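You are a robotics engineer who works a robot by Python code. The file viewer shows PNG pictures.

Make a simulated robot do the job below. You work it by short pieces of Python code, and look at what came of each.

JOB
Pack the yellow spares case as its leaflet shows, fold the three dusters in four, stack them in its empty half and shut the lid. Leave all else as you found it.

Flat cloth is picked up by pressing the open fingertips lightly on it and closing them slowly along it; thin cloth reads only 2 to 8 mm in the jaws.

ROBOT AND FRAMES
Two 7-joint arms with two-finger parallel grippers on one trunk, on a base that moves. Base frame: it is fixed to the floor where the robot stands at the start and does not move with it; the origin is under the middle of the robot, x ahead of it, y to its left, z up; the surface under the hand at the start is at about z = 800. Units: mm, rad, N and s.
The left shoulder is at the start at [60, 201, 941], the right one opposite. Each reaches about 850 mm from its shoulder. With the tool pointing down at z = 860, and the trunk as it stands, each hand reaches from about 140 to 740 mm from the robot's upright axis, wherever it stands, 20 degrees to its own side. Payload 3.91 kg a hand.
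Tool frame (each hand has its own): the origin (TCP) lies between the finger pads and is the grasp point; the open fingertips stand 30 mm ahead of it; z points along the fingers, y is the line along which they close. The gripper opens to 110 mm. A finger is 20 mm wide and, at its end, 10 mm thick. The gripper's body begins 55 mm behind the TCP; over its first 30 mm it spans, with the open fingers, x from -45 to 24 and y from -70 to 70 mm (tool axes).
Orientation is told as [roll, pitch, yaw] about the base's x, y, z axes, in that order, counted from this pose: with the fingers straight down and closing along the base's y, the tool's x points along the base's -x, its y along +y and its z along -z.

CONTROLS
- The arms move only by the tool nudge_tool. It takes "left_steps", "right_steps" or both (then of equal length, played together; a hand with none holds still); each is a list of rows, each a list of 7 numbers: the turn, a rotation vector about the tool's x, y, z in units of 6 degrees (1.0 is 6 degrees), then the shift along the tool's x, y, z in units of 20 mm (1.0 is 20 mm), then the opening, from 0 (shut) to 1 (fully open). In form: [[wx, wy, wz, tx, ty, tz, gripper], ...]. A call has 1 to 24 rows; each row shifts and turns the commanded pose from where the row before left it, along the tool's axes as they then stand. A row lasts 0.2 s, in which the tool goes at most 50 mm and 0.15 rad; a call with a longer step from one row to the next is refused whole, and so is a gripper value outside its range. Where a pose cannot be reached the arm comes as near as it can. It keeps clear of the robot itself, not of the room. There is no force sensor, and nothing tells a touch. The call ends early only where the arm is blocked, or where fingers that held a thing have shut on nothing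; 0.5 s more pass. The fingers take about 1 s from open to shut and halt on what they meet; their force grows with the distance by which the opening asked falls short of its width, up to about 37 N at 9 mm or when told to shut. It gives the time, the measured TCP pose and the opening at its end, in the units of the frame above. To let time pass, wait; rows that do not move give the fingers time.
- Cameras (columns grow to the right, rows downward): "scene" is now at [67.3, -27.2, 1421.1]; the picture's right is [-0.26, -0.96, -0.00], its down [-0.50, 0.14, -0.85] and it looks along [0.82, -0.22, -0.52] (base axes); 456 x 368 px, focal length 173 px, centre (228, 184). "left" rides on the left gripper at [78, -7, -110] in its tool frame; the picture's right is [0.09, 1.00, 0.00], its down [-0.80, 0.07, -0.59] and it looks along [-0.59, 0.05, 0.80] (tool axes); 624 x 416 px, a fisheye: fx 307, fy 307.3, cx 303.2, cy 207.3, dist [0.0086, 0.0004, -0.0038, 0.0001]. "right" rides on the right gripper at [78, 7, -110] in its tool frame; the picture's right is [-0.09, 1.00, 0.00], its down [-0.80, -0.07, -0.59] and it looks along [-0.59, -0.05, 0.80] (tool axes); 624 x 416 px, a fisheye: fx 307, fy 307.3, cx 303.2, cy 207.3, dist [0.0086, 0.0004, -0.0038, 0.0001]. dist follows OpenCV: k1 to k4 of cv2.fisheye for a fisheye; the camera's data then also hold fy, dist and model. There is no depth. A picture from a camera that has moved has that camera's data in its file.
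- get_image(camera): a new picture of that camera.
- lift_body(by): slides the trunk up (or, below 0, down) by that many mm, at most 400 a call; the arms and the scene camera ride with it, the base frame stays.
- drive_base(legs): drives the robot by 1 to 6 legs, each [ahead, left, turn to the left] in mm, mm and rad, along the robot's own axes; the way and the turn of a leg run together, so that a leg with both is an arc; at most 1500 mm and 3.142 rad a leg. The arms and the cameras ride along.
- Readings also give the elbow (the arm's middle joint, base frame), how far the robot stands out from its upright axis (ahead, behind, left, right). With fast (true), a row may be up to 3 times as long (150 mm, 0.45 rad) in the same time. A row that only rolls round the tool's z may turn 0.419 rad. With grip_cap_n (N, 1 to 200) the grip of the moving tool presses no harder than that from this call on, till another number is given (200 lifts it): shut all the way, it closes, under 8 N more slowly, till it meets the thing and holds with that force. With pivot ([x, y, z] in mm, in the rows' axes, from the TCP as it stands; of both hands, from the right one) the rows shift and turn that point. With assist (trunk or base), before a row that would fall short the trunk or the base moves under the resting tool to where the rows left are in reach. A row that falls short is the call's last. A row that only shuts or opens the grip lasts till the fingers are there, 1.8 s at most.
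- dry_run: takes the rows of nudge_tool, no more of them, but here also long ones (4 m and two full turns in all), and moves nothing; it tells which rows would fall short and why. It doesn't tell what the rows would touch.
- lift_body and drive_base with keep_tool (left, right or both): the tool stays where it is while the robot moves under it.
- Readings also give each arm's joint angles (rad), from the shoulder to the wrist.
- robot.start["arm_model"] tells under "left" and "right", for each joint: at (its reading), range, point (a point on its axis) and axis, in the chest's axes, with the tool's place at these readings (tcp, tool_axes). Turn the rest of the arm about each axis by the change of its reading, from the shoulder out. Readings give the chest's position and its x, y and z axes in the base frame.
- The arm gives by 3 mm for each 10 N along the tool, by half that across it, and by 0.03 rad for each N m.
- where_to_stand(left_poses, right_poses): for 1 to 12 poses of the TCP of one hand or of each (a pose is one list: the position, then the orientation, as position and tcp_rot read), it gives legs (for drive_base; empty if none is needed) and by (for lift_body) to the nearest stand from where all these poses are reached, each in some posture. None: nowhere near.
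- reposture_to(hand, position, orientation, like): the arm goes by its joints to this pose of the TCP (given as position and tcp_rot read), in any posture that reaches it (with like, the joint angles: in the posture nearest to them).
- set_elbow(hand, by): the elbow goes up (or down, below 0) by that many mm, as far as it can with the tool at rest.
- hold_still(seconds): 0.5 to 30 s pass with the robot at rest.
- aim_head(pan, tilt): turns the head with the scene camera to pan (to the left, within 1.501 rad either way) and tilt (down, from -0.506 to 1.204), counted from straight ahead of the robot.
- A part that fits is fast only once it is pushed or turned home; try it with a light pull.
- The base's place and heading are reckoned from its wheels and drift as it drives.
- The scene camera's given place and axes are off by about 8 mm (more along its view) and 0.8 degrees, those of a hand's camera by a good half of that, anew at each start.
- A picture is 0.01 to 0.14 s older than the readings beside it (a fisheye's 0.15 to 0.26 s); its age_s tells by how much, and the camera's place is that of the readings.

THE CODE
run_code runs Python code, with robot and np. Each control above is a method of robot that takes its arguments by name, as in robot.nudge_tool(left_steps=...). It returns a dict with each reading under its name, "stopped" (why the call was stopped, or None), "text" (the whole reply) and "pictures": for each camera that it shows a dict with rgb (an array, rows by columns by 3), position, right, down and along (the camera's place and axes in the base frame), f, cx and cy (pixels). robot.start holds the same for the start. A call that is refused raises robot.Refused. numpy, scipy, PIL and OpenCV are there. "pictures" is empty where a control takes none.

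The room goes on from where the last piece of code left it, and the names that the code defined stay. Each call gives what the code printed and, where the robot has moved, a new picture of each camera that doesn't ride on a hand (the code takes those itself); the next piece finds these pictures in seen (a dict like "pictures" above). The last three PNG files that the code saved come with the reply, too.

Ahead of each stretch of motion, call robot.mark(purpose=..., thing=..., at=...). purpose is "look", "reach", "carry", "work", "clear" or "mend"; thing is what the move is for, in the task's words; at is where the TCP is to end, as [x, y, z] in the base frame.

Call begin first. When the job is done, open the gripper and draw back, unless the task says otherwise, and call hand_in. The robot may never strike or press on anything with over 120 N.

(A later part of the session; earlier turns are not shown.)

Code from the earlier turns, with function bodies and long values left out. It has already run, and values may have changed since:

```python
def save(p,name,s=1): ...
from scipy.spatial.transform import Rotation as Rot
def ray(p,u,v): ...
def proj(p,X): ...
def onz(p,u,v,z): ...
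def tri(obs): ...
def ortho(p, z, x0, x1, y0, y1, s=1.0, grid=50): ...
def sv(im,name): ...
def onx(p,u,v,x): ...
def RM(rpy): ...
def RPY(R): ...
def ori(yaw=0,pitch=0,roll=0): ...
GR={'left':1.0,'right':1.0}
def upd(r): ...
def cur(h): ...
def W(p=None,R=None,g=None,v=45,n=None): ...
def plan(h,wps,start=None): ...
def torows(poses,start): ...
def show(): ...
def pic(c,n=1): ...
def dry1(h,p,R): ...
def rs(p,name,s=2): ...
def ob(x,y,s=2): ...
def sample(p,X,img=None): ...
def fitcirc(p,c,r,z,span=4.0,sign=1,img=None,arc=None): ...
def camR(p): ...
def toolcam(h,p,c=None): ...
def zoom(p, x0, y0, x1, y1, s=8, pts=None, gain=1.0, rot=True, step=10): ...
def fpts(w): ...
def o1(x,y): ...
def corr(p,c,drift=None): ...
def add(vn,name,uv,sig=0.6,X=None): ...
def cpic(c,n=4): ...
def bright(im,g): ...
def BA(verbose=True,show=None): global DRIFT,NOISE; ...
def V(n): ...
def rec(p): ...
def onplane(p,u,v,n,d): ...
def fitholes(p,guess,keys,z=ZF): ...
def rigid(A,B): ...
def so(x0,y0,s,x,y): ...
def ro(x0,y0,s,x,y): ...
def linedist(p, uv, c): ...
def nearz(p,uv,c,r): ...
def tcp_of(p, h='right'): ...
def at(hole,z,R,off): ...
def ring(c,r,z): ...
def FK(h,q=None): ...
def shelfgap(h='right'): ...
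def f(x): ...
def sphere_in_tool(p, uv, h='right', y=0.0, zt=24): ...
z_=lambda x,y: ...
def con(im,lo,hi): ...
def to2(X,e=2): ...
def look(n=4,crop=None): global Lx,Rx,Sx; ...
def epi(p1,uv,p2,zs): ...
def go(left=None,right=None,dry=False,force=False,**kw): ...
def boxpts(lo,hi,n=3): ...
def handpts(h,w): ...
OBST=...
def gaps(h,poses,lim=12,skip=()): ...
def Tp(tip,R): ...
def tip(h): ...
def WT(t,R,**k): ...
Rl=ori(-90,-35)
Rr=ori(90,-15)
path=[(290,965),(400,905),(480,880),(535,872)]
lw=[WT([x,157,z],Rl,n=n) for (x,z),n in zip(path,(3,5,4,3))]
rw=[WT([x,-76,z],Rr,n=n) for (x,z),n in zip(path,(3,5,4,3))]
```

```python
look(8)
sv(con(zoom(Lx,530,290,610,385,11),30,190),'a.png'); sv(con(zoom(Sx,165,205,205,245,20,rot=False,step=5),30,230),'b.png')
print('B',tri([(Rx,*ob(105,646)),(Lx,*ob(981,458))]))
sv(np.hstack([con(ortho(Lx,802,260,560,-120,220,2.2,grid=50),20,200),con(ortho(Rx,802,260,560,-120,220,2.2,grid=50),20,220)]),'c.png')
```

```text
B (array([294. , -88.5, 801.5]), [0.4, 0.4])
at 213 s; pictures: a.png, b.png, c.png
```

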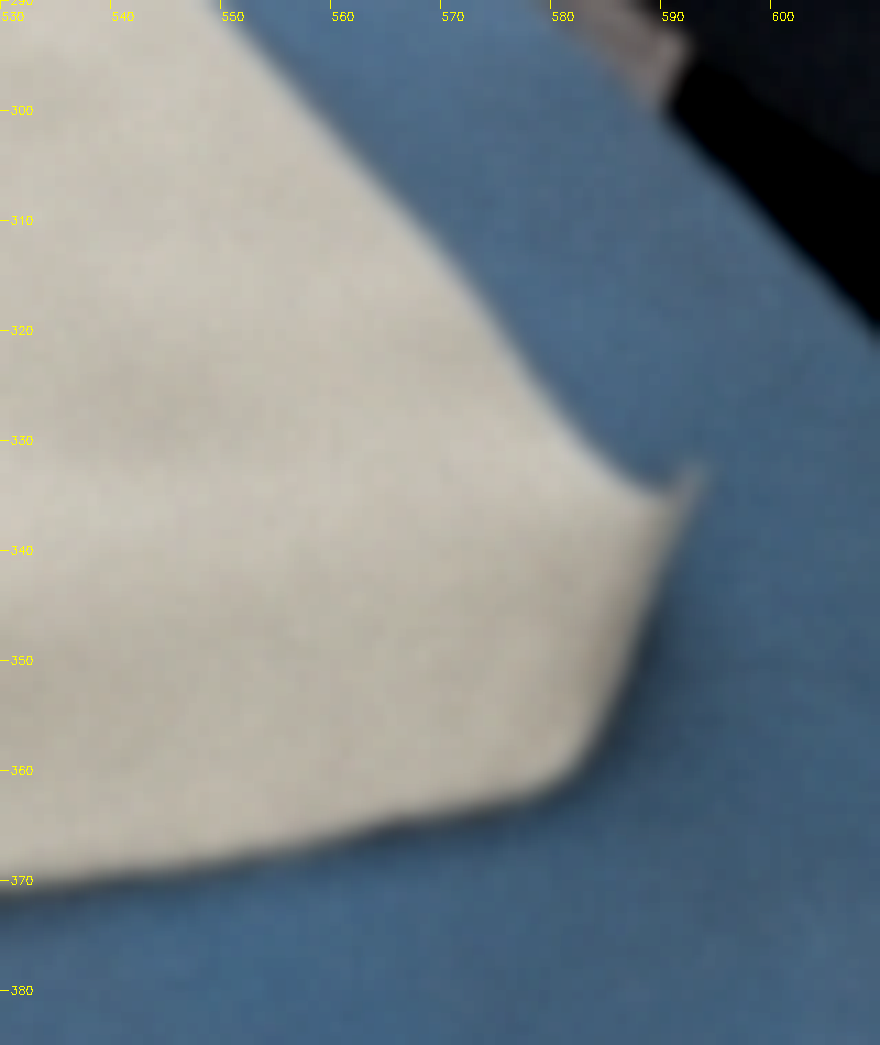

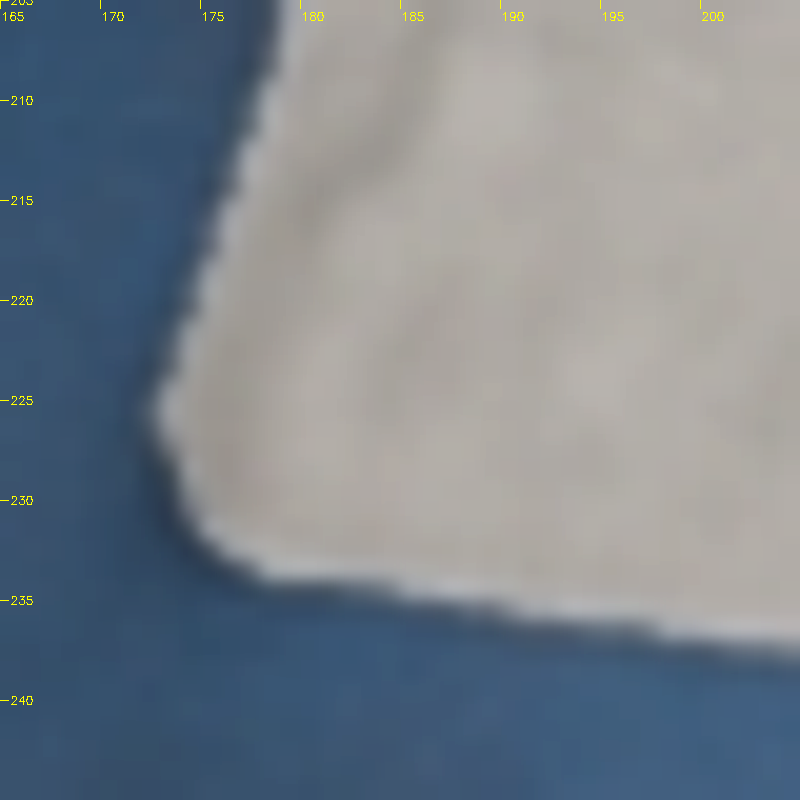

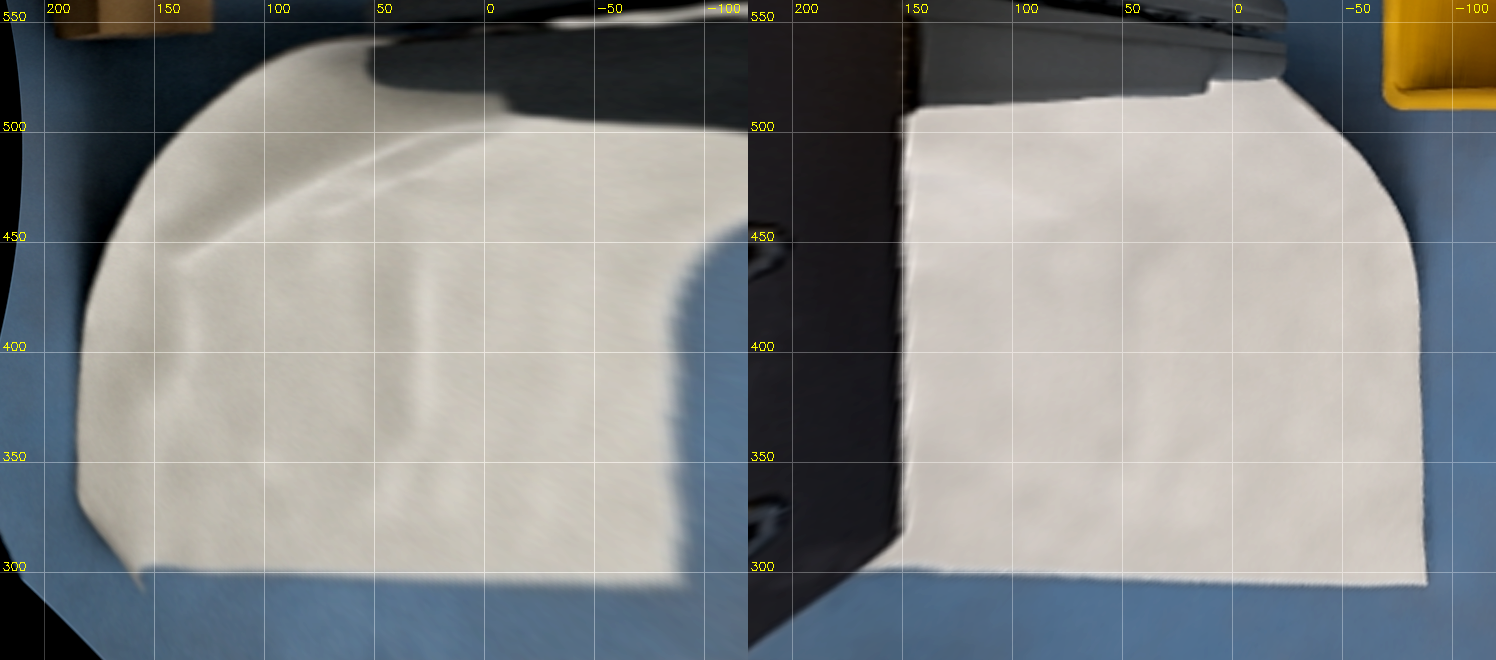

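```python
def slerp(A,B,s): return A@Rot.from_rotvec(Rot.from_matrix(A.T@B).as_rotvec()*s).as_matrix()
Rl2=ori(-128,0,30); Rr2=ori(110,0,-30)
Lp=[(500,157,900),(455,157,911),(408,157,903),(368,157,876),(340,158,842),(330,158,830)]
Rp_=[(500,-76,905),(450,-76,918),(400,-76,910),(355,-76,880),(322,-75,844),(310,-75,830)]
ss=[0.1,0.3,0.55,0.8,1,1]; ns=[2,3,3,3,3,2]
lw=[WT(t,slerp(Rl,Rl2,s),n=n) for t,s,n in zip(Lp,ss,ns)]; rw=[WT(t,slerp(Rr,Rr2,s),n=n) for t,s,n in zip(Rp_,ss,ns)]
print(len(plan('left',lw)),len(plan('right',rw)),gaps('right',plan('right',rw)),gaps('left',plan('left',lw)))
robot.mark(purpose='work',thing='grey duster',at=Tp([304,-75,817],Rr2).tolist())
go(left=lw,right=rw)
look(3); rs(Rx,'a.png'); rs(Lx,'b.png'); sv(con(ortho(Sx,805,240,520,-160,240,2.6,grid=50),20,220),'c.png')
```

```text
16 16 {} {}
rows 16
left [318.  166.9 855.3] [  30.     0.  -127.9] w 2.7 elbow [86.0, 296.0, 1299.0] q [1.253, 0.215, 0.798, 2.498, 0.216, 0.127, -3.004]
right [296.3 -79.9 856.6] [-29.9  -0.1 110.2] w 1.5 elbow [157.0, -215.0, 1328.0] q [-1.059, 0.632, -0.204, 2.454, -1.943, 0.37, 0.82]
t 217.2 base [-1.8, -80.6, -0.012] chest [1.5, -81.6, 1011.7]
at 217 s; pictures: scene, a.png, b.png, c.png
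```

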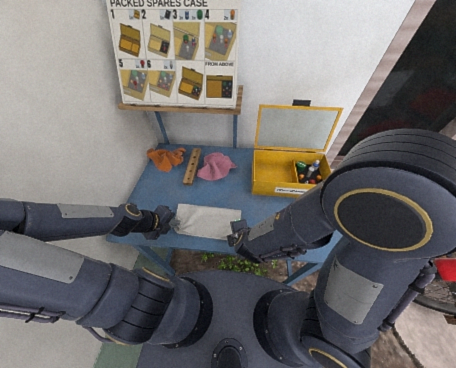

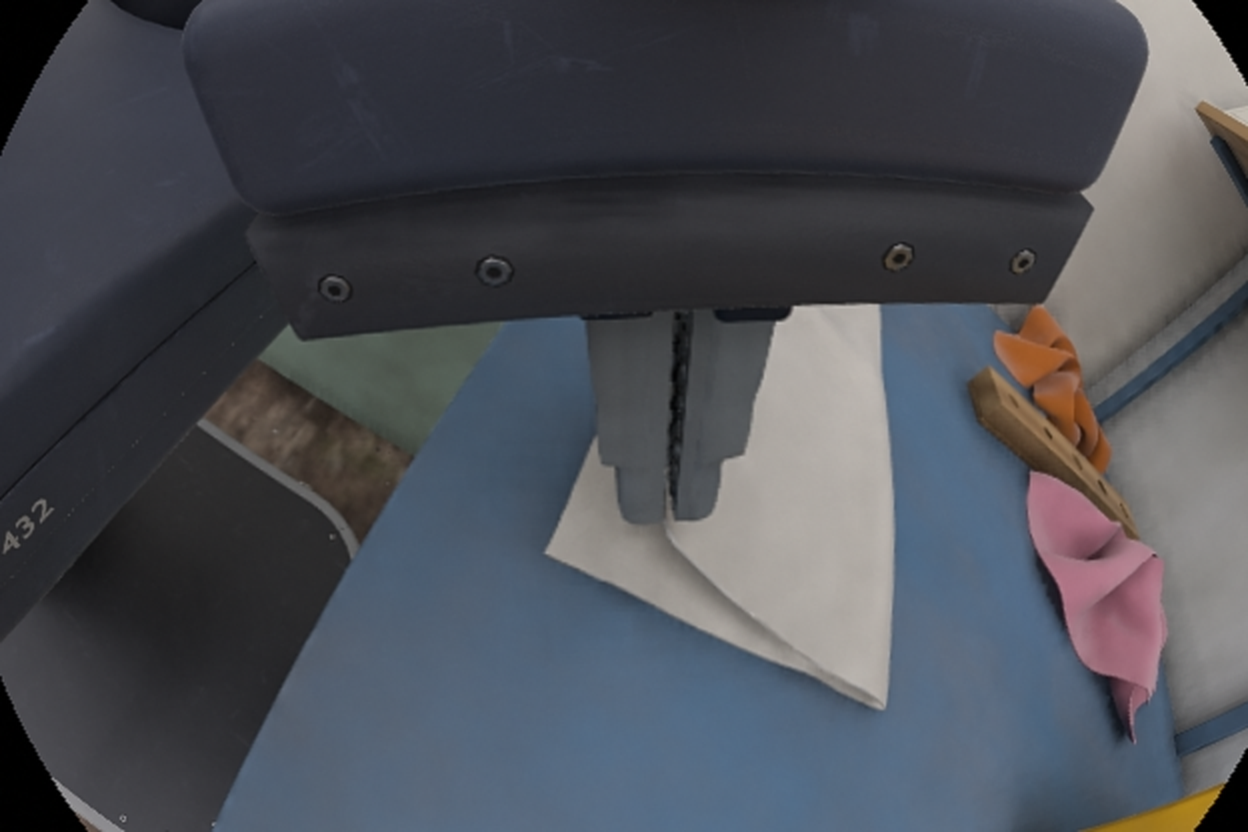

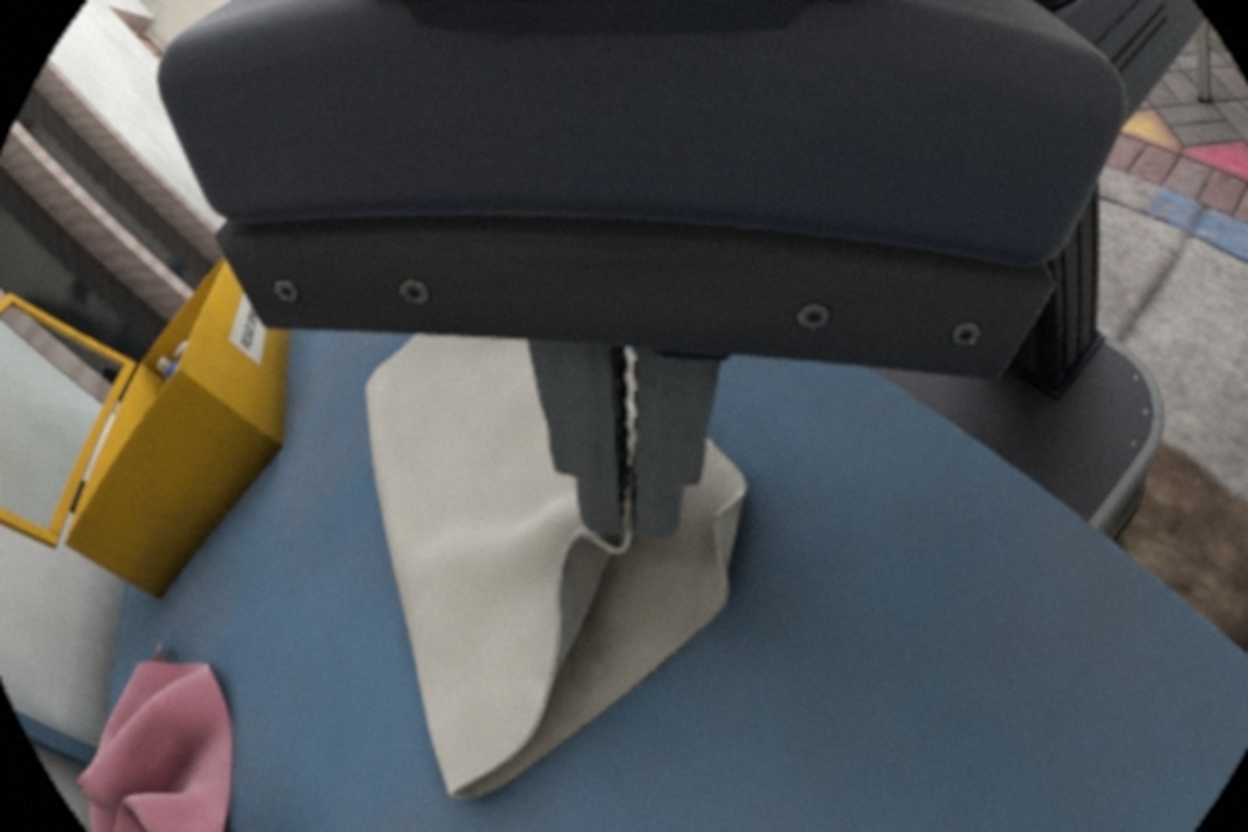

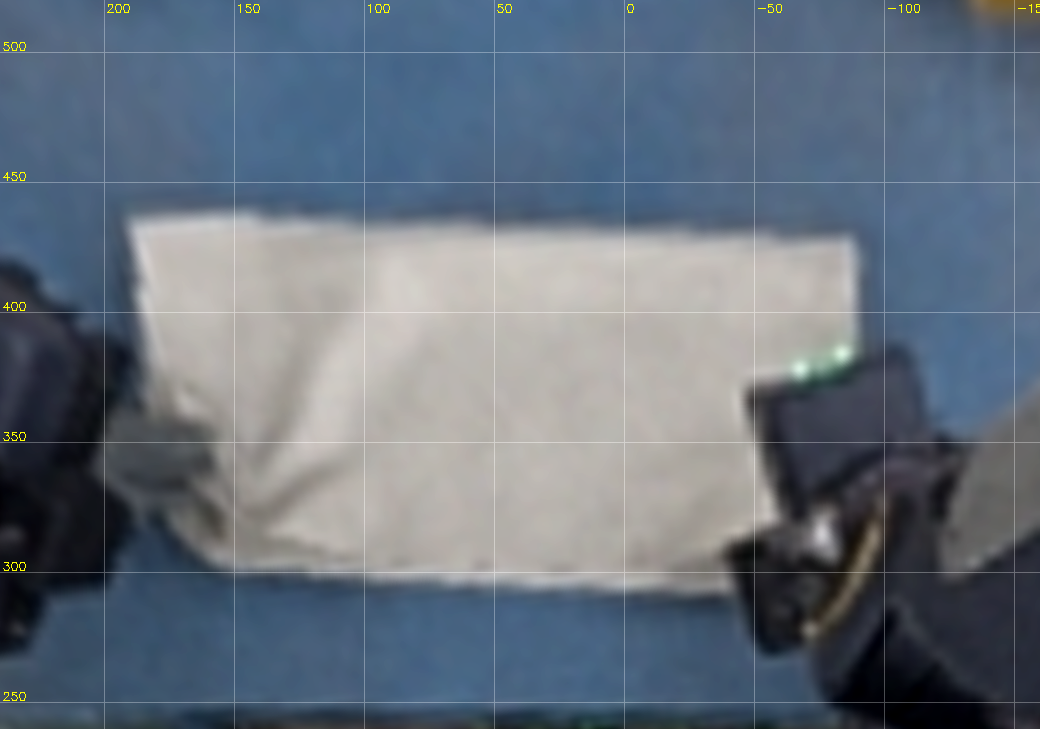

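```python
show()
look(3)
import inspect
sv(zoom(Sx,120,100,360,330,4,rot=False),'s.png')
rs(Lx,'l.png'); rs(Rx,'r.png')
```

```text
left [318.  166.9 855.3] [  30.     0.  -127.9] w 2.7 elbow [86.0, 296.0, 1299.0] q [1.253, 0.215, 0.798, 2.498, 0.216, 0.127, -3.004]
right [296.3 -79.9 856.6] [-29.9  -0.1 110.2] w 1.5 elbow [157.0, -215.0, 1328.0] q [-1.059, 0.632, -0.204, 2.454, -1.943, 0.37, 0.82]
t 217.2 base [-1.8, -80.6, -0.012] chest [1.5, -81.6, 1011.7]
at 217 s; pictures: s.png, l.png, r.png
```

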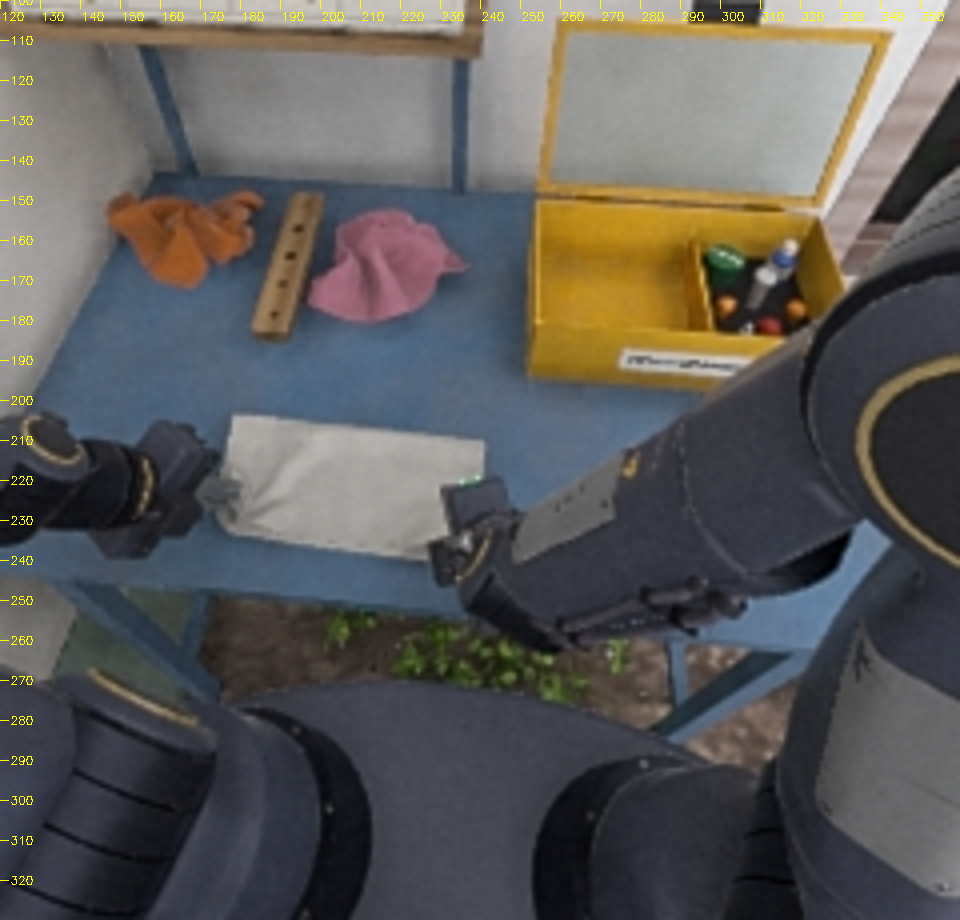

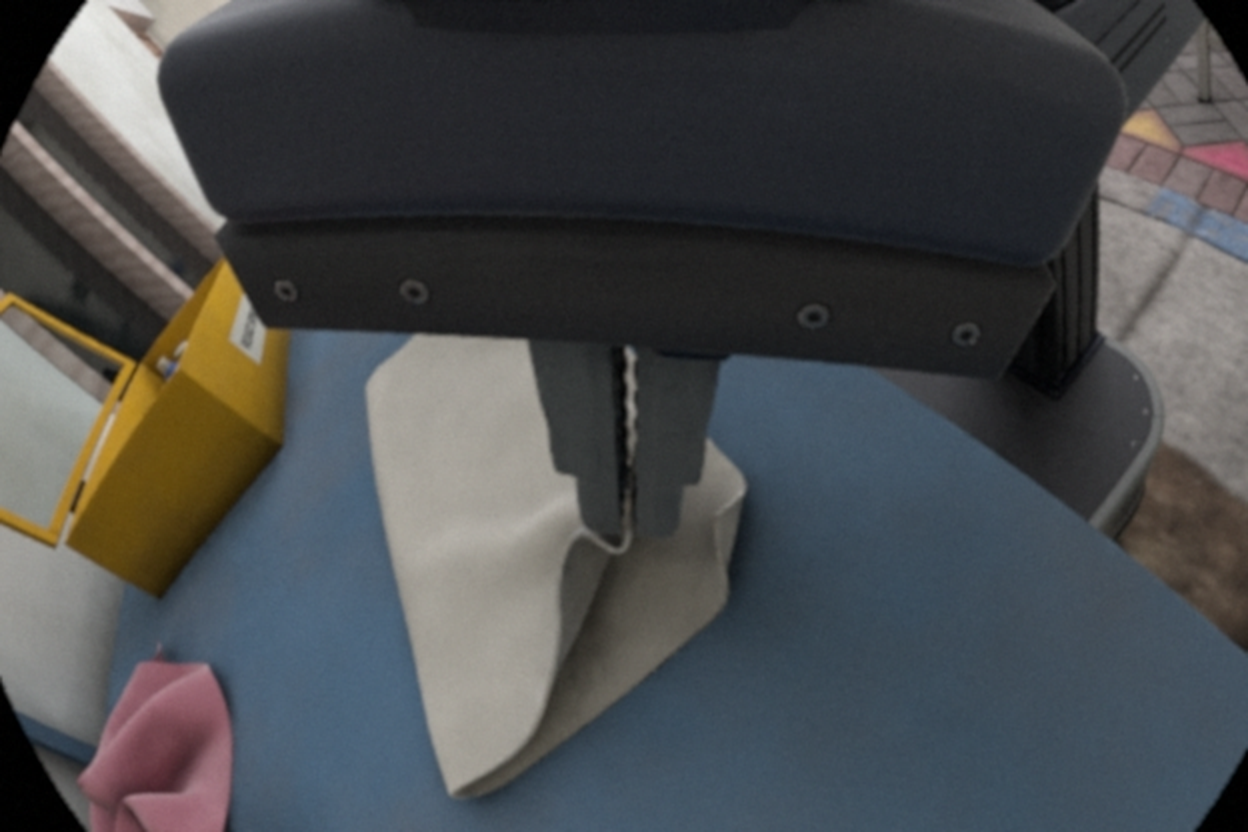

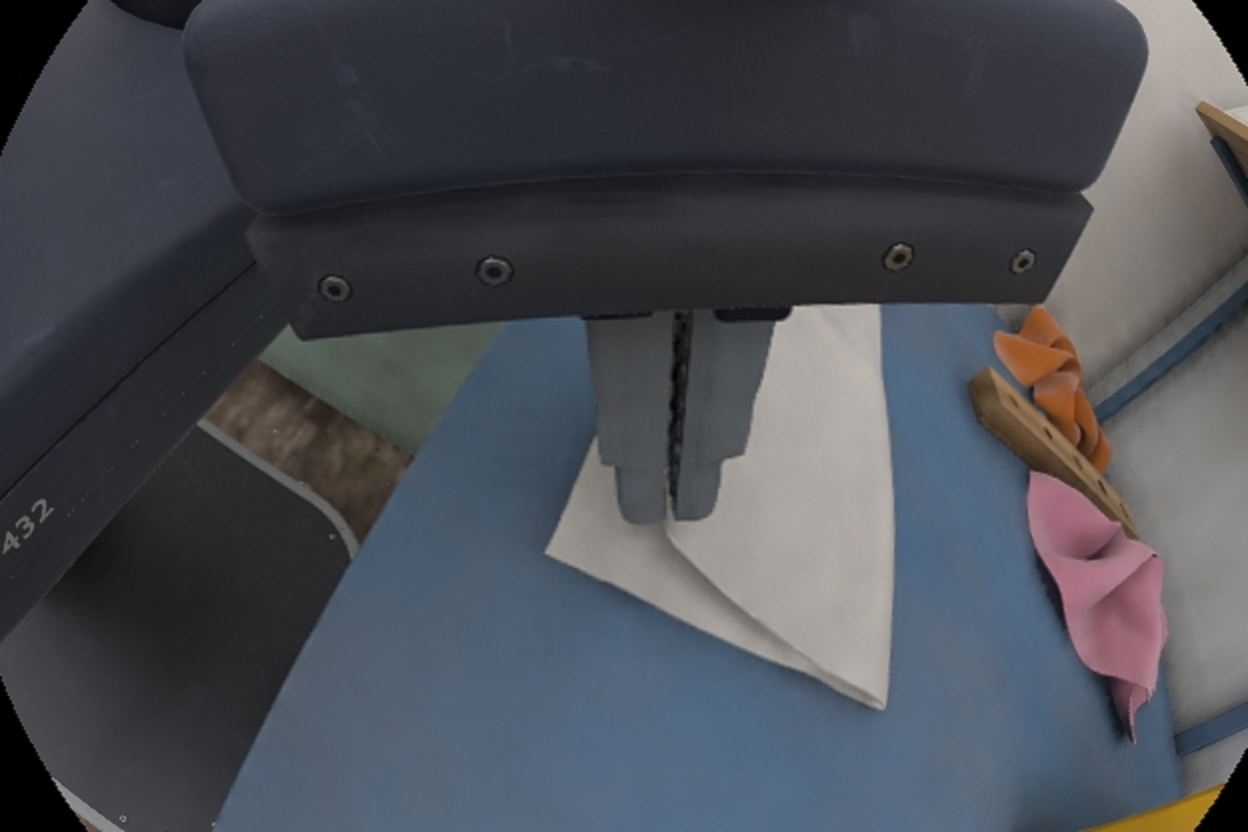

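```python
robot.mark(purpose="work",thing="grey duster",at=[312,167,841])
tl=np.array([322,159,812.]); tr=np.array([303,-76,812.])
print(np.round(Rl2,2),np.round(Rr2,2))
r=go(left=[WT(tl,Rl2,v=15)],right=[WT(tr,Rr2,v=15)])
show()
look(3)
rs(Lx,'l.png'); rs(Rx,'r.png')
```

```text
[[ 0.6  0.7  0.4]
 [ 0.8 -0.5 -0.3]
 [ 0.   0.5 -0.9]] [[ 0.3 -0.8  0.5]
 [-0.9 -0.3  0.2]
 [ 0.  -0.5 -0.9]]
rows 2
left [310.2 167.4 838.5] [  30.     0.  -127.9] w 2.7 elbow [95.0, 314.0, 1286.0] q [1.239, 0.286, 0.742, 2.52, 0.169, 0.051, -3.019]
right [288.2 -80.9 837.5] [-30.   0. 110.] w 1.5 elbow [181.0, -201.0, 1316.0] q [-0.986, 0.709, -0.108, 2.477, -2.094, 0.464, 1.0]
t 218.3 base [-1.8, -80.6, -0.012] chest [1.5, -81.6, 1011.7]
left [310.2 167.4 838.5] [  30.     0.  -127.9] w 2.7 elbow [95.0, 314.0, 1286.0] q [1.239, 0.286, 0.742, 2.52, 0.169, 0.051, -3.019]
right [288.2 -80.9 837.5] [-30.   0. 110.] w 1.5 elbow [181.0, -201.0, 1316.0] q [-0.986, 0.709, -0.108, 2.477, -2.094, 0.464, 1.0]
t 218.3 base [-1.8, -80.6, -0.012] chest [1.5, -81.6, 1011.7]
at 218 s; pictures: scene, l.png, r.png
```

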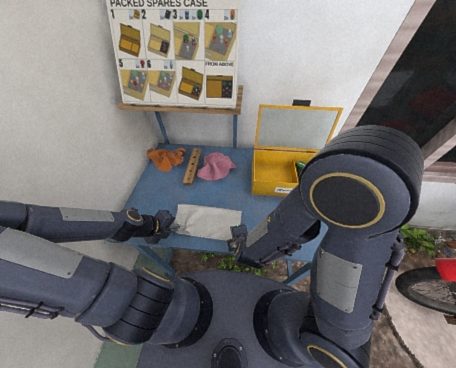

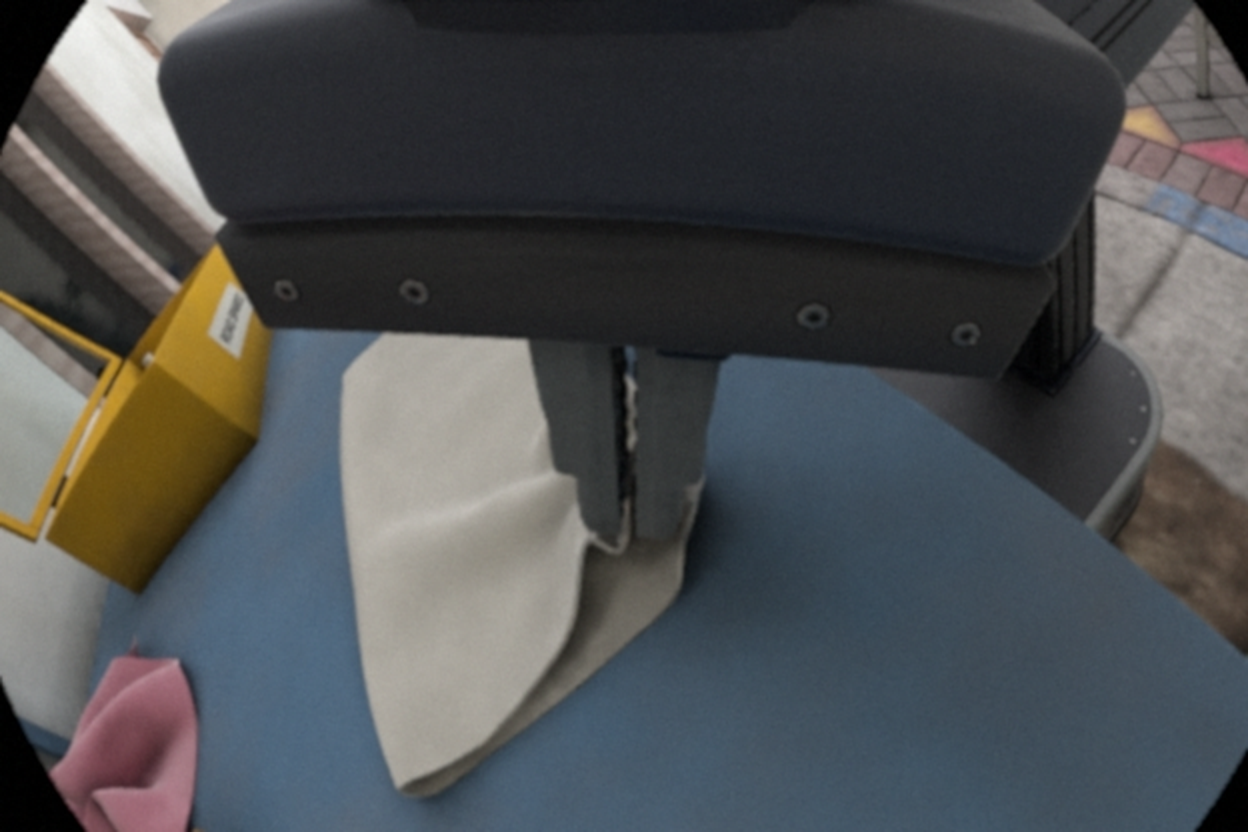

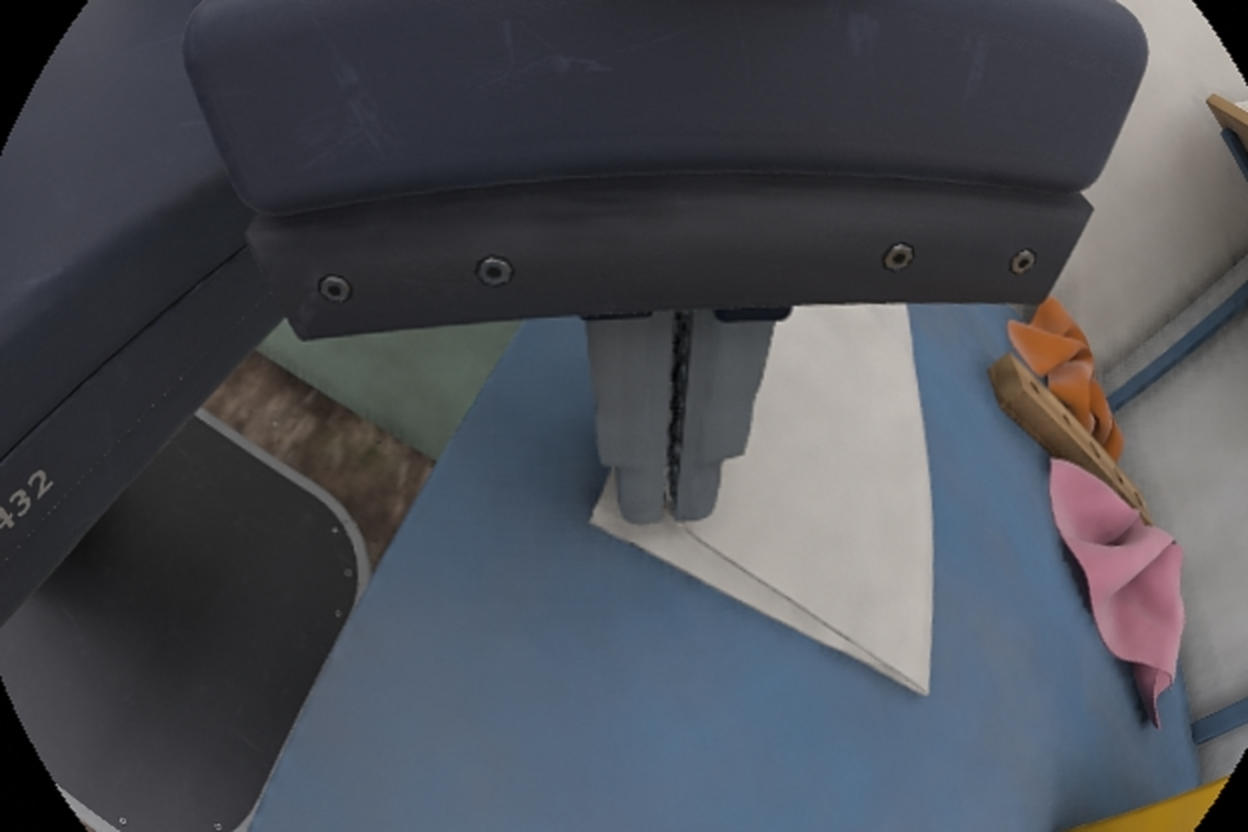

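```python
robot.mark(purpose="clear",thing="grey duster",at=[270,205,900])
u=np.array([-0.79,0.61,0])
ur=np.array([-0.9,-0.35,0])
g=14/110
try:
    r=go(left=[WT(tl+[0,0,1],Rl2,g=g,n=1),WT(tl+[0,0,1],Rl2,g=g,n=3),WT(tl+u*20+[0,0,0],Rl2,g=g,n=2),WT(tl+u*42+[0,0,2],Rl2,g=g,n=2),WT(tl+u*45+[0,0,50],ori(-118,0,22),g=g,n=2)],
         right=[WT(tr+[0,0,1],Rr2,g=g,n=1),WT(tr+[0,0,1],Rr2,g=g,n=3),WT(tr+ur*10+[0,0,2],Rr2,g=g,n=2),WT(tr+ur*20+[0,0,10],Rr2,g=g,n=2),WT(tr+ur*20+[0,0,55],ori(105,0,-22),g=g,n=2)],cmd=True)
except Exception as e: print('ERR',e)
look(3)
rs(Lx,'l.png'); rs(Rx,'r.png')
sv(zoom(Sx,150,180,270,260,8,rot=False),'s.png')
```

```text
STOPPED stopped in row 1 (left hand): the arm was blocked; the commanded pose is now the measured one
time_s: 221.2
left_position: [310.9, 167.9, 838.4]
left_tcp_rot: [0.524, 0.0, -2.232]
left_width: 2.7
left_joint angles: [1.621, 0.506, 1.22, 2.519, -1.407, 0.283, -1.491]
left_elbow: [56.0, 373.0, 1233.0]
right_position: [288.6, -81.2, 837.6]
right_tcp_rot: [-0.522, 0.0, 1.918]
right_width: 1.5
right_joint angles: [-0.988, 0.707, -0.112, 2.477, -2.089, 0.461, 0.995]
right_elbow: [181.0, -202.0, 1316.0]
left joints allow a turn about the tool's z of: [1.571, -6.283]
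right joints allow a turn about the tool's z of: [2.269, -4.887]
trunk travel left (down, up): [-455.0, 135.0]
robot x, y, heading: [-1.7, -80.7, -0.012]
stands out: [340.0, 290.0, 540.0, 300.0]
chest position: [1.7, -81.9, 1011.2]
chest axes: [[1.0, -0.0076, -0.0011], [0.0076, 1.0, -0.0007], [0.0011, 0.0007, 1.0]]
head pan, tilt: [0.099, 0.901]
stopped in row 1 (left hand): the arm was blocked; the commanded pose is now the measured one
rows 10
left [310.9 167.9 838.4] [  30.     0.  -127.9] w 2.7 elbow [56.0, 373.0, 1233.0] q [1.621, 0.506, 1.22, 2.519, -1.407, 0.283, -1.491]
right [288.6 -81.2 837.6] [-29.9   0.  109.9] w 1.5 elbow [181.0, -202.0, 1316.0] q [-0.988, 0.707, -0.112, 2.477, -2.089, 0.461, 0.995]
t 221.2 base [-1.7, -80.7, -0.012] chest [1.7, -81.9, 1011.2]
at 221 s; pictures: scene, l.png, r.png, s.png
```

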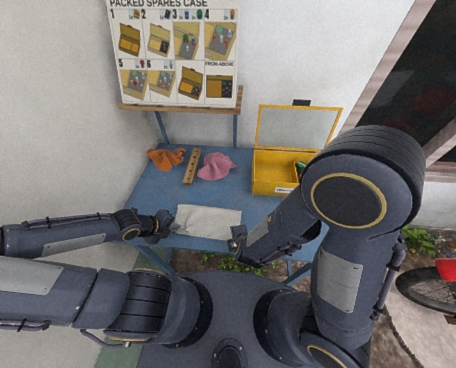

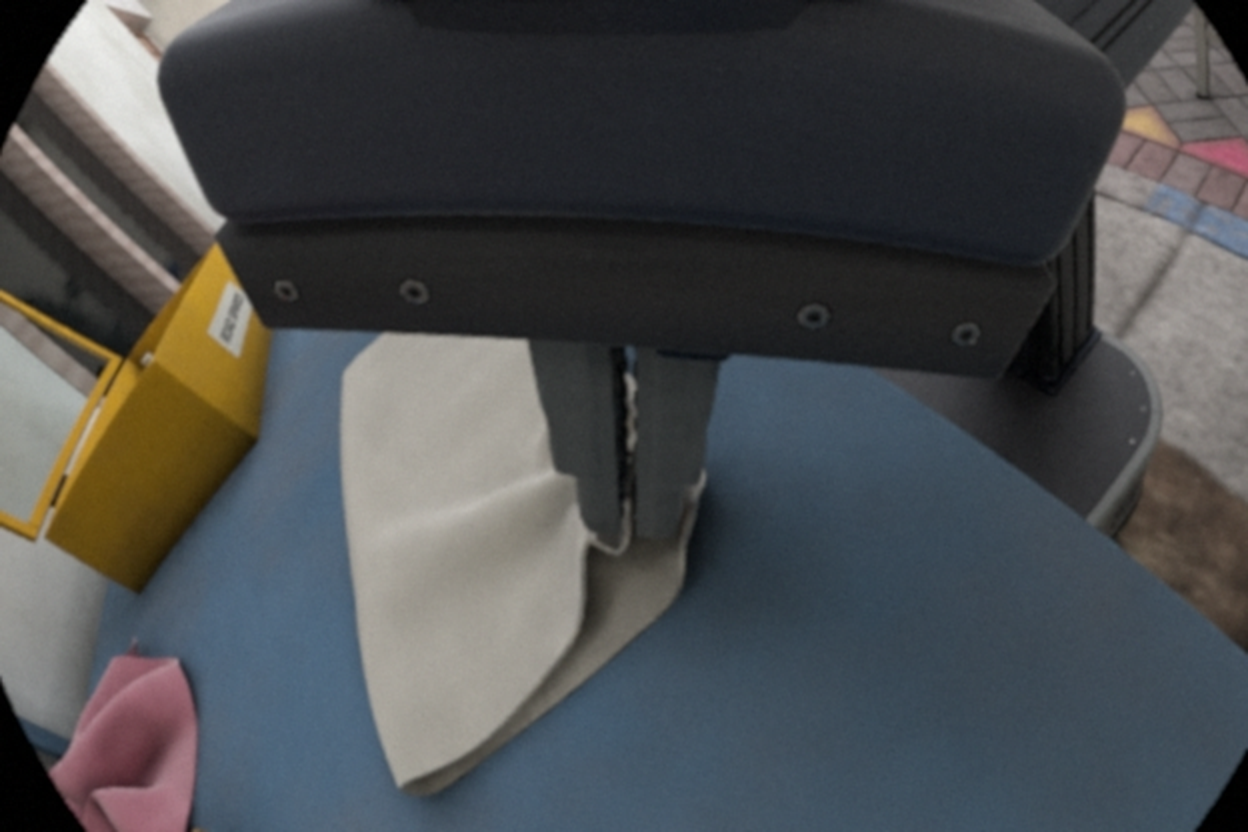

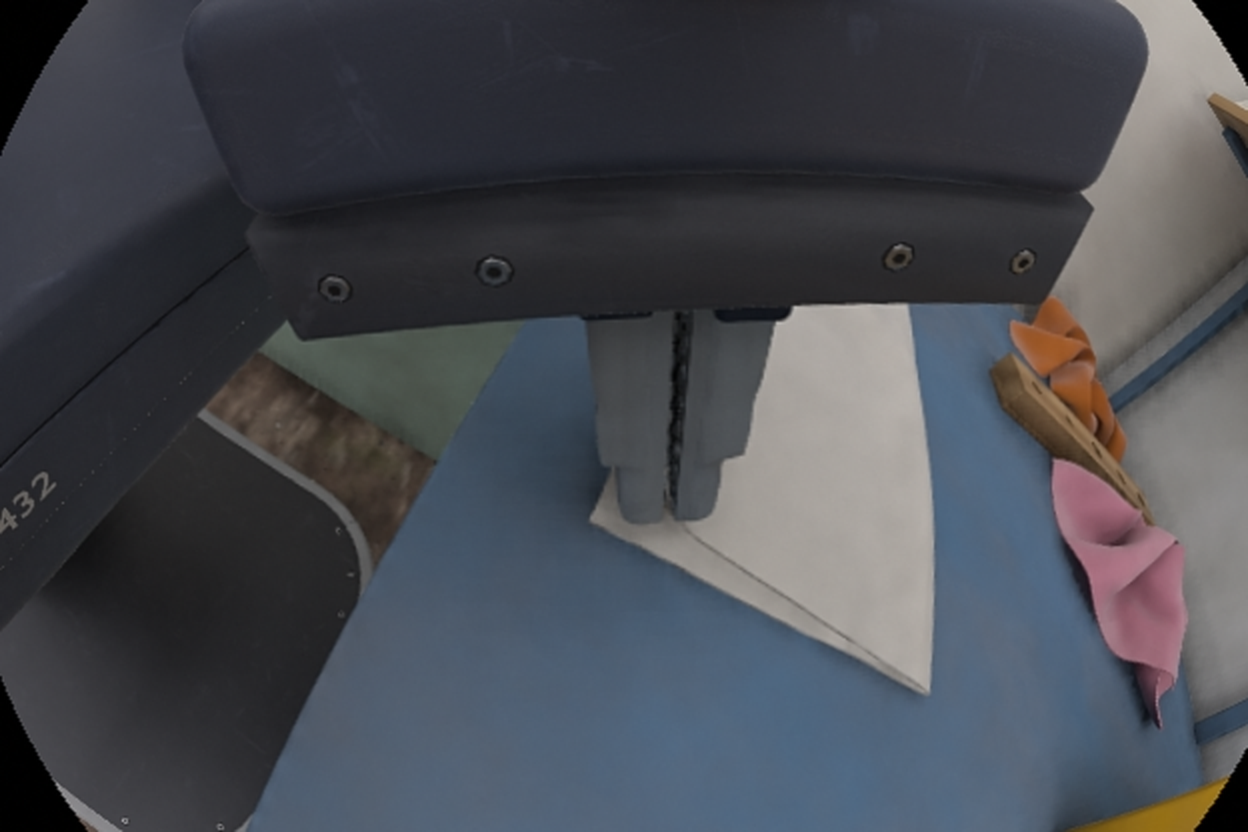

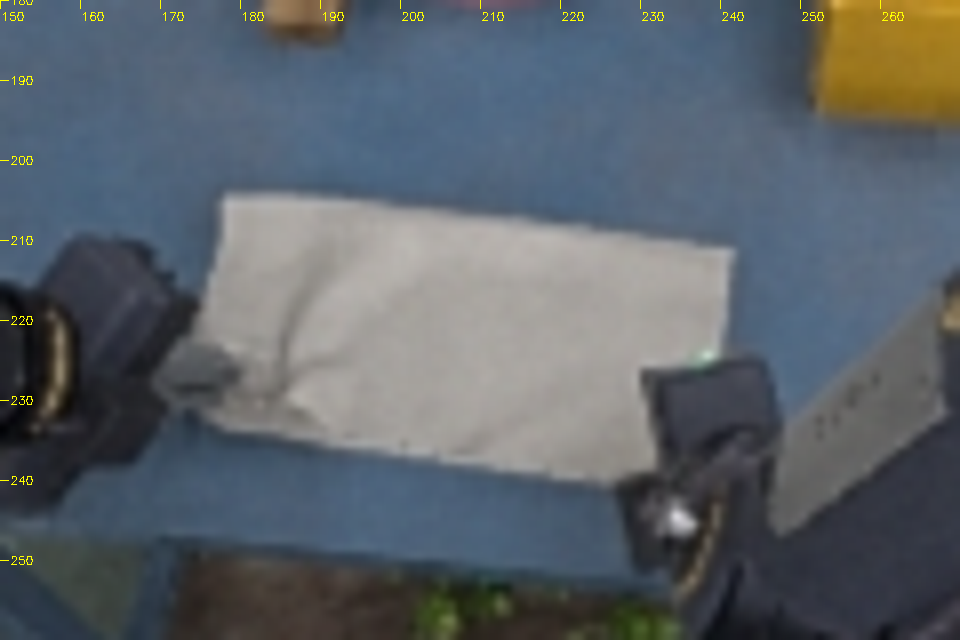

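```python
import dis
d=robot.dry_run(left_steps=[[0,0,0,0,0,-1,0.13]]*3)
print({k:v for k,v in d.items() if k!='pictures'})
am=robot.start['arm_model']['left']
print(am)
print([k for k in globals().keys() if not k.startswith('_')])
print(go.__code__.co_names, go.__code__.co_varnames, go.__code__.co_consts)
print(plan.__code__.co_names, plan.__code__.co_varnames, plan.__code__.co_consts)
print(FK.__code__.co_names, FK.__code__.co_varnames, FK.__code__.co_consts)
print(FK('left'))
```

```text
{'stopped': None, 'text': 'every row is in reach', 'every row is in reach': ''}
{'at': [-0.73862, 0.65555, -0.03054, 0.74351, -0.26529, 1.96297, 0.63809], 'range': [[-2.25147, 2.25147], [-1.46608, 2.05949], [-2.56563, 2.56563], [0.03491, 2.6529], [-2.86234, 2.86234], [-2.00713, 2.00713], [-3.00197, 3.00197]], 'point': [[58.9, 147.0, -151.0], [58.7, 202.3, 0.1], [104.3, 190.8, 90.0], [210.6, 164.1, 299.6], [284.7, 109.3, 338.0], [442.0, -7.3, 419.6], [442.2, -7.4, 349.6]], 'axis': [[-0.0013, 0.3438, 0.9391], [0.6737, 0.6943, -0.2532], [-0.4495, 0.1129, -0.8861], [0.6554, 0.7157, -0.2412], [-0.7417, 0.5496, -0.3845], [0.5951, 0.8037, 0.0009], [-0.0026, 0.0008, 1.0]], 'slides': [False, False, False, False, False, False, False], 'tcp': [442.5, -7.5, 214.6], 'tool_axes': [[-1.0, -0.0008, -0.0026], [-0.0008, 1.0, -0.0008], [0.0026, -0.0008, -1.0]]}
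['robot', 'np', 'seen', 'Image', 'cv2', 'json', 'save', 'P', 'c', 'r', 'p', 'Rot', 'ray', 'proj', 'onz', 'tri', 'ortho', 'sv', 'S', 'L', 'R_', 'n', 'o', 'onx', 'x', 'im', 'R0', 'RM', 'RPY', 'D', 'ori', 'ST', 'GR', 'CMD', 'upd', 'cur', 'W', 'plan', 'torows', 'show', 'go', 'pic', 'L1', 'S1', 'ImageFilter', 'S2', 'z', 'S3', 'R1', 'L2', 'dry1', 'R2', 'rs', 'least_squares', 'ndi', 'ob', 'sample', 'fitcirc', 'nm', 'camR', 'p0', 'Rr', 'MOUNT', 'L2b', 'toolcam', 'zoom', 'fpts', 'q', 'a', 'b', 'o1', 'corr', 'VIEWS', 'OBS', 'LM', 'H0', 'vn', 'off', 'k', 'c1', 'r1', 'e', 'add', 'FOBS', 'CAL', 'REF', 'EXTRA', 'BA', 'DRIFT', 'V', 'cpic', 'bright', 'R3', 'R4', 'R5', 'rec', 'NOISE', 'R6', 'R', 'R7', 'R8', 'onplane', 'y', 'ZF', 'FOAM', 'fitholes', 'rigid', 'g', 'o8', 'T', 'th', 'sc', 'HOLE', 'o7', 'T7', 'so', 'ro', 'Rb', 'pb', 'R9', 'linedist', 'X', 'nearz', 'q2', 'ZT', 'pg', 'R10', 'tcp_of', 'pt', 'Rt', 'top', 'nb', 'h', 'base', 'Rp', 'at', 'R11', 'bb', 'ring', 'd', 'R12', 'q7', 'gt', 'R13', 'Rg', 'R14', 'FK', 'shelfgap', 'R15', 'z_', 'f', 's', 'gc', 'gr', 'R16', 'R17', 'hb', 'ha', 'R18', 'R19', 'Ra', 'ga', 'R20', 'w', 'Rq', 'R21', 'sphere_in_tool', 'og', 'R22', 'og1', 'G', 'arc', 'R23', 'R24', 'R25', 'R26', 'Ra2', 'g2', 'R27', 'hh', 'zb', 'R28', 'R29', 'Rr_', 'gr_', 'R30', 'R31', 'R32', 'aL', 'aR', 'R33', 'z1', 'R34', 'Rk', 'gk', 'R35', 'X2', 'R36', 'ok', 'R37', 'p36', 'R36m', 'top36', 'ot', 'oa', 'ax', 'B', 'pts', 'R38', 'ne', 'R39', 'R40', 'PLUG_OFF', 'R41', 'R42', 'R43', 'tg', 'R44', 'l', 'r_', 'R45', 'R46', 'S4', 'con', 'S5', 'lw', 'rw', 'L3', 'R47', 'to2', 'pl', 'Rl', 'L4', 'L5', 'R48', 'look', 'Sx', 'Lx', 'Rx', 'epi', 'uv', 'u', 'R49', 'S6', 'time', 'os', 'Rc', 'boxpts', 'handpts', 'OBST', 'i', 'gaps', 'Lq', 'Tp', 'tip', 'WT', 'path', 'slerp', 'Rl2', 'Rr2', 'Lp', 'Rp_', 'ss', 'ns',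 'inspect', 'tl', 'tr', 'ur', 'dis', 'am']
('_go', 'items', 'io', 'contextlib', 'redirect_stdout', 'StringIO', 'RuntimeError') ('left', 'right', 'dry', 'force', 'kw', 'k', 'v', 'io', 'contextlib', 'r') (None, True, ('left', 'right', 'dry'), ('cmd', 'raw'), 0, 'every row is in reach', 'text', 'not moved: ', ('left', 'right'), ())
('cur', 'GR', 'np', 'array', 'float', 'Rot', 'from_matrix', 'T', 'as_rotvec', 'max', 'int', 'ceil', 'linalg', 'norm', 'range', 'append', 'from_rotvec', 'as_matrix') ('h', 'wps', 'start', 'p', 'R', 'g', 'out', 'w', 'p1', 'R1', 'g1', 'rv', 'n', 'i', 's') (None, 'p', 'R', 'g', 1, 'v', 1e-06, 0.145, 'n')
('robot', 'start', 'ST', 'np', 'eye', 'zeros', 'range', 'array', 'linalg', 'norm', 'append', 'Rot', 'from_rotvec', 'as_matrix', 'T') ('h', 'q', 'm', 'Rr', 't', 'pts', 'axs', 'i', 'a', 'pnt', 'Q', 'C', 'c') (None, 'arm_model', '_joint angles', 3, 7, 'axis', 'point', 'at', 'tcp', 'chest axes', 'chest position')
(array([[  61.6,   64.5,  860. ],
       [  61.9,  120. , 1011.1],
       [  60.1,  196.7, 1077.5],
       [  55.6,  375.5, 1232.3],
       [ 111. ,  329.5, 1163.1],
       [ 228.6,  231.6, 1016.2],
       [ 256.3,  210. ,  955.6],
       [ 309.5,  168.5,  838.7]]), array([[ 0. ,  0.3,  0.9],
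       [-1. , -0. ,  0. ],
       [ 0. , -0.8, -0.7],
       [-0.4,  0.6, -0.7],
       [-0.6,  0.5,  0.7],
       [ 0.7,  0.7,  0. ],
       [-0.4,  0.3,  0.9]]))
at 221 s; pictures: scene
```

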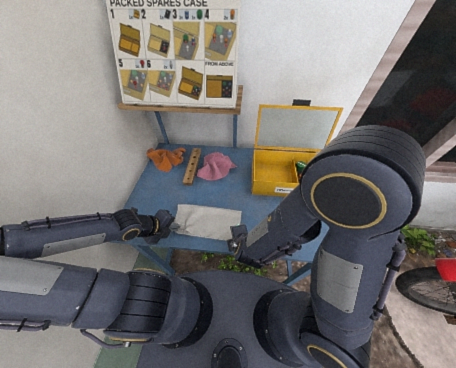

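```python
sv(zoom(Sx,316,180,456,368,5,rot=False),'s.png')
for uv in [(396,278),(410,305),(440,325),(410,265),(420,350)]:
    print(uv,[np.round(onz(Sx,uv[0],uv[1],z)) for z in (0,300,600)])
print(OBST)
print(np.round(tip('left'),1),np.round(tip('right'),1),GR)
```

```text
(396, 278) [array([  417., -1287.,     0.]), array([  341., -1038.,   300.]), array([ 266., -788.,  600.])]
(410, 305) [array([  252., -1299.,     0.]), array([  210., -1047.,   300.]), array([ 169., -795.,  600.])]
(440, 325) [array([  158., -1433.,     0.]), array([  135., -1153.,   300.]), array([ 113., -874.,  600.])]
(410, 265) [array([  522., -1440.,     0.]), array([  425., -1159.,   300.]), array([ 327., -878.,  600.])]
(420, 350) [array([   21., -1236.,     0.]), array([  27., -997.,  300.]), array([  33., -758.,  600.])]
{'caseF': ([518, -468, 800], [523, -134, 899]), 'caseL': ([518, -139, 800], [716, -134, 899]), 'caseR': ([518, -469, 800], [716, -464, 899]), 'caseB': ([711, -469, 800], [716, -134, 899]), 'div': ([518, -335, 800], [716, -330, 858]), 'shelf': ([638, -62, 1122], [860, 398, 1142]), 'brkR': ([650, -45, 1105], [860, -15, 1122]), 'brkL': ([650, 345, 1105], [860, 385, 1122]), 'wall': ([-500, 428, 0], [900, 600, 2000]), 'back': ([850, -900, 0], [950, 600, 2000]), 'rack': ([541, 149, 800], [800, 199, 824]), 'table': ([248, -488, 740], [850, 428, 799]), 'lid0': ([718.0, -470, 900], [732.0, -134, 928]), 'leaf0': ([640, -50, 1142], [860, 375, 1175]), 'lid1': ([724.5, -470, 928], [738.5, -134, 956]), 'leaf1': ([660, -50, 1175], [860, 375, 1208]), 'lid2': ([731.0, -470, 956], [745.0, -134, 984]), 'leaf2': ([680, -50, 1208], [860, 375, 1241]), 'lid3': ([737.5, -470, 984], [751.5, -134, 1012]), 'leaf3': ([700, -50, 1241], [860, 375, 1274]), 'lid4': ([744.0, -470, 1012], [758.0, -134, 1040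]), 'leaf4': ([720, -50, 1274], [860, 375, 1307]), 'lid5': ([750.5, -470, 1040], [764.5, -134, 1068]), 'leaf5': ([740, -50, 1307], [860, 375, 1340]), 'lid6': ([757.0, -470, 1068], [771.0, -134, 1096]), 'leaf6': ([760, -50, 1340], [860, 375, 1373]), 'lid7': ([763.5, -470, 1096], [777.5, -134, 1124]), 'leaf7': ([780, -50, 1373], [860, 375, 1406])}
[322.7 158.7 812.4] [302.7 -76.1 811.6] {'left': 0.12727272727272726, 'right': 0.12727272727272726}
at 221 s; pictures: s.png
```

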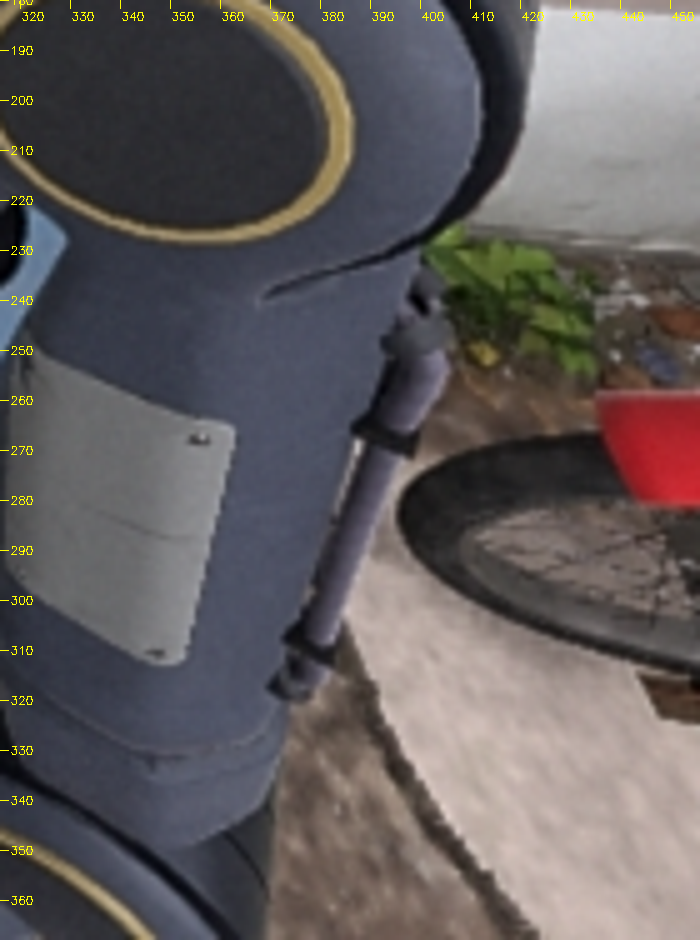

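```python
Sref=Sx; Lref=Lx; Rref=Rx
robot.mark(purpose="mend",thing="grey duster",at=[311,168,838])
r=robot.drive_base(legs=[[0,-100,0]],keep_tool='both')
print(r['text']); upd(r); show()
look(3)
rs(Lx,'l.png'); rs(Rx,'r.png')
```

```text
time_s: 224.0
left_position: [311.2, 171.7, 838.5]
left_tcp_rot: [0.524, 0.0, -2.232]
left_width: 2.7
left_joint angles: [2.004, 0.789, 1.478, 2.288, -1.038, 0.628, -2.175]
left_elbow: [-37.0, 308.0, 1160.0]
right_position: [288.3, -77.5, 837.5]
right_tcp_rot: [-0.524, 0.0, 1.92]
right_width: 1.5
right_joint angles: [-1.189, 0.857, -0.106, 2.19, -1.564, 0.421, 0.653]
right_elbow: [155.0, -235.0, 1301.0]
trunk travel left (down, up): [-456.0, 134.0]
robot x, y, heading: [2.1, -180.2, -0.0]
stands out: [340.0, 290.0, 560.0, 290.0]
chest position: [1.0, -177.9, 1011.3]
chest axes: [[1.0, -0.0071, -0.0007], [0.0071, 1.0, -0.0016], [0.0007, 0.0016, 1.0]]
head pan, tilt: [0.099, 0.901]
left [311.2 171.7 838.5] [  30.     0.  -127.9] w 2.7 elbow [-37.0, 308.0, 1160.0] q [2.004, 0.789, 1.478, 2.288, -1.038, 0.628, -2.175]
right [288.3 -77.5 837.5] [-30.   0. 110.] w 1.5 elbow [155.0, -235.0, 1301.0] q [-1.189, 0.857, -0.106, 2.19, -1.564, 0.421, 0.653]
t 224.0 base [2.1, -180.2, -0.0] chest [1.0, -177.9, 1011.3]
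at 224 s; pictures: scene, l.png, r.png
```

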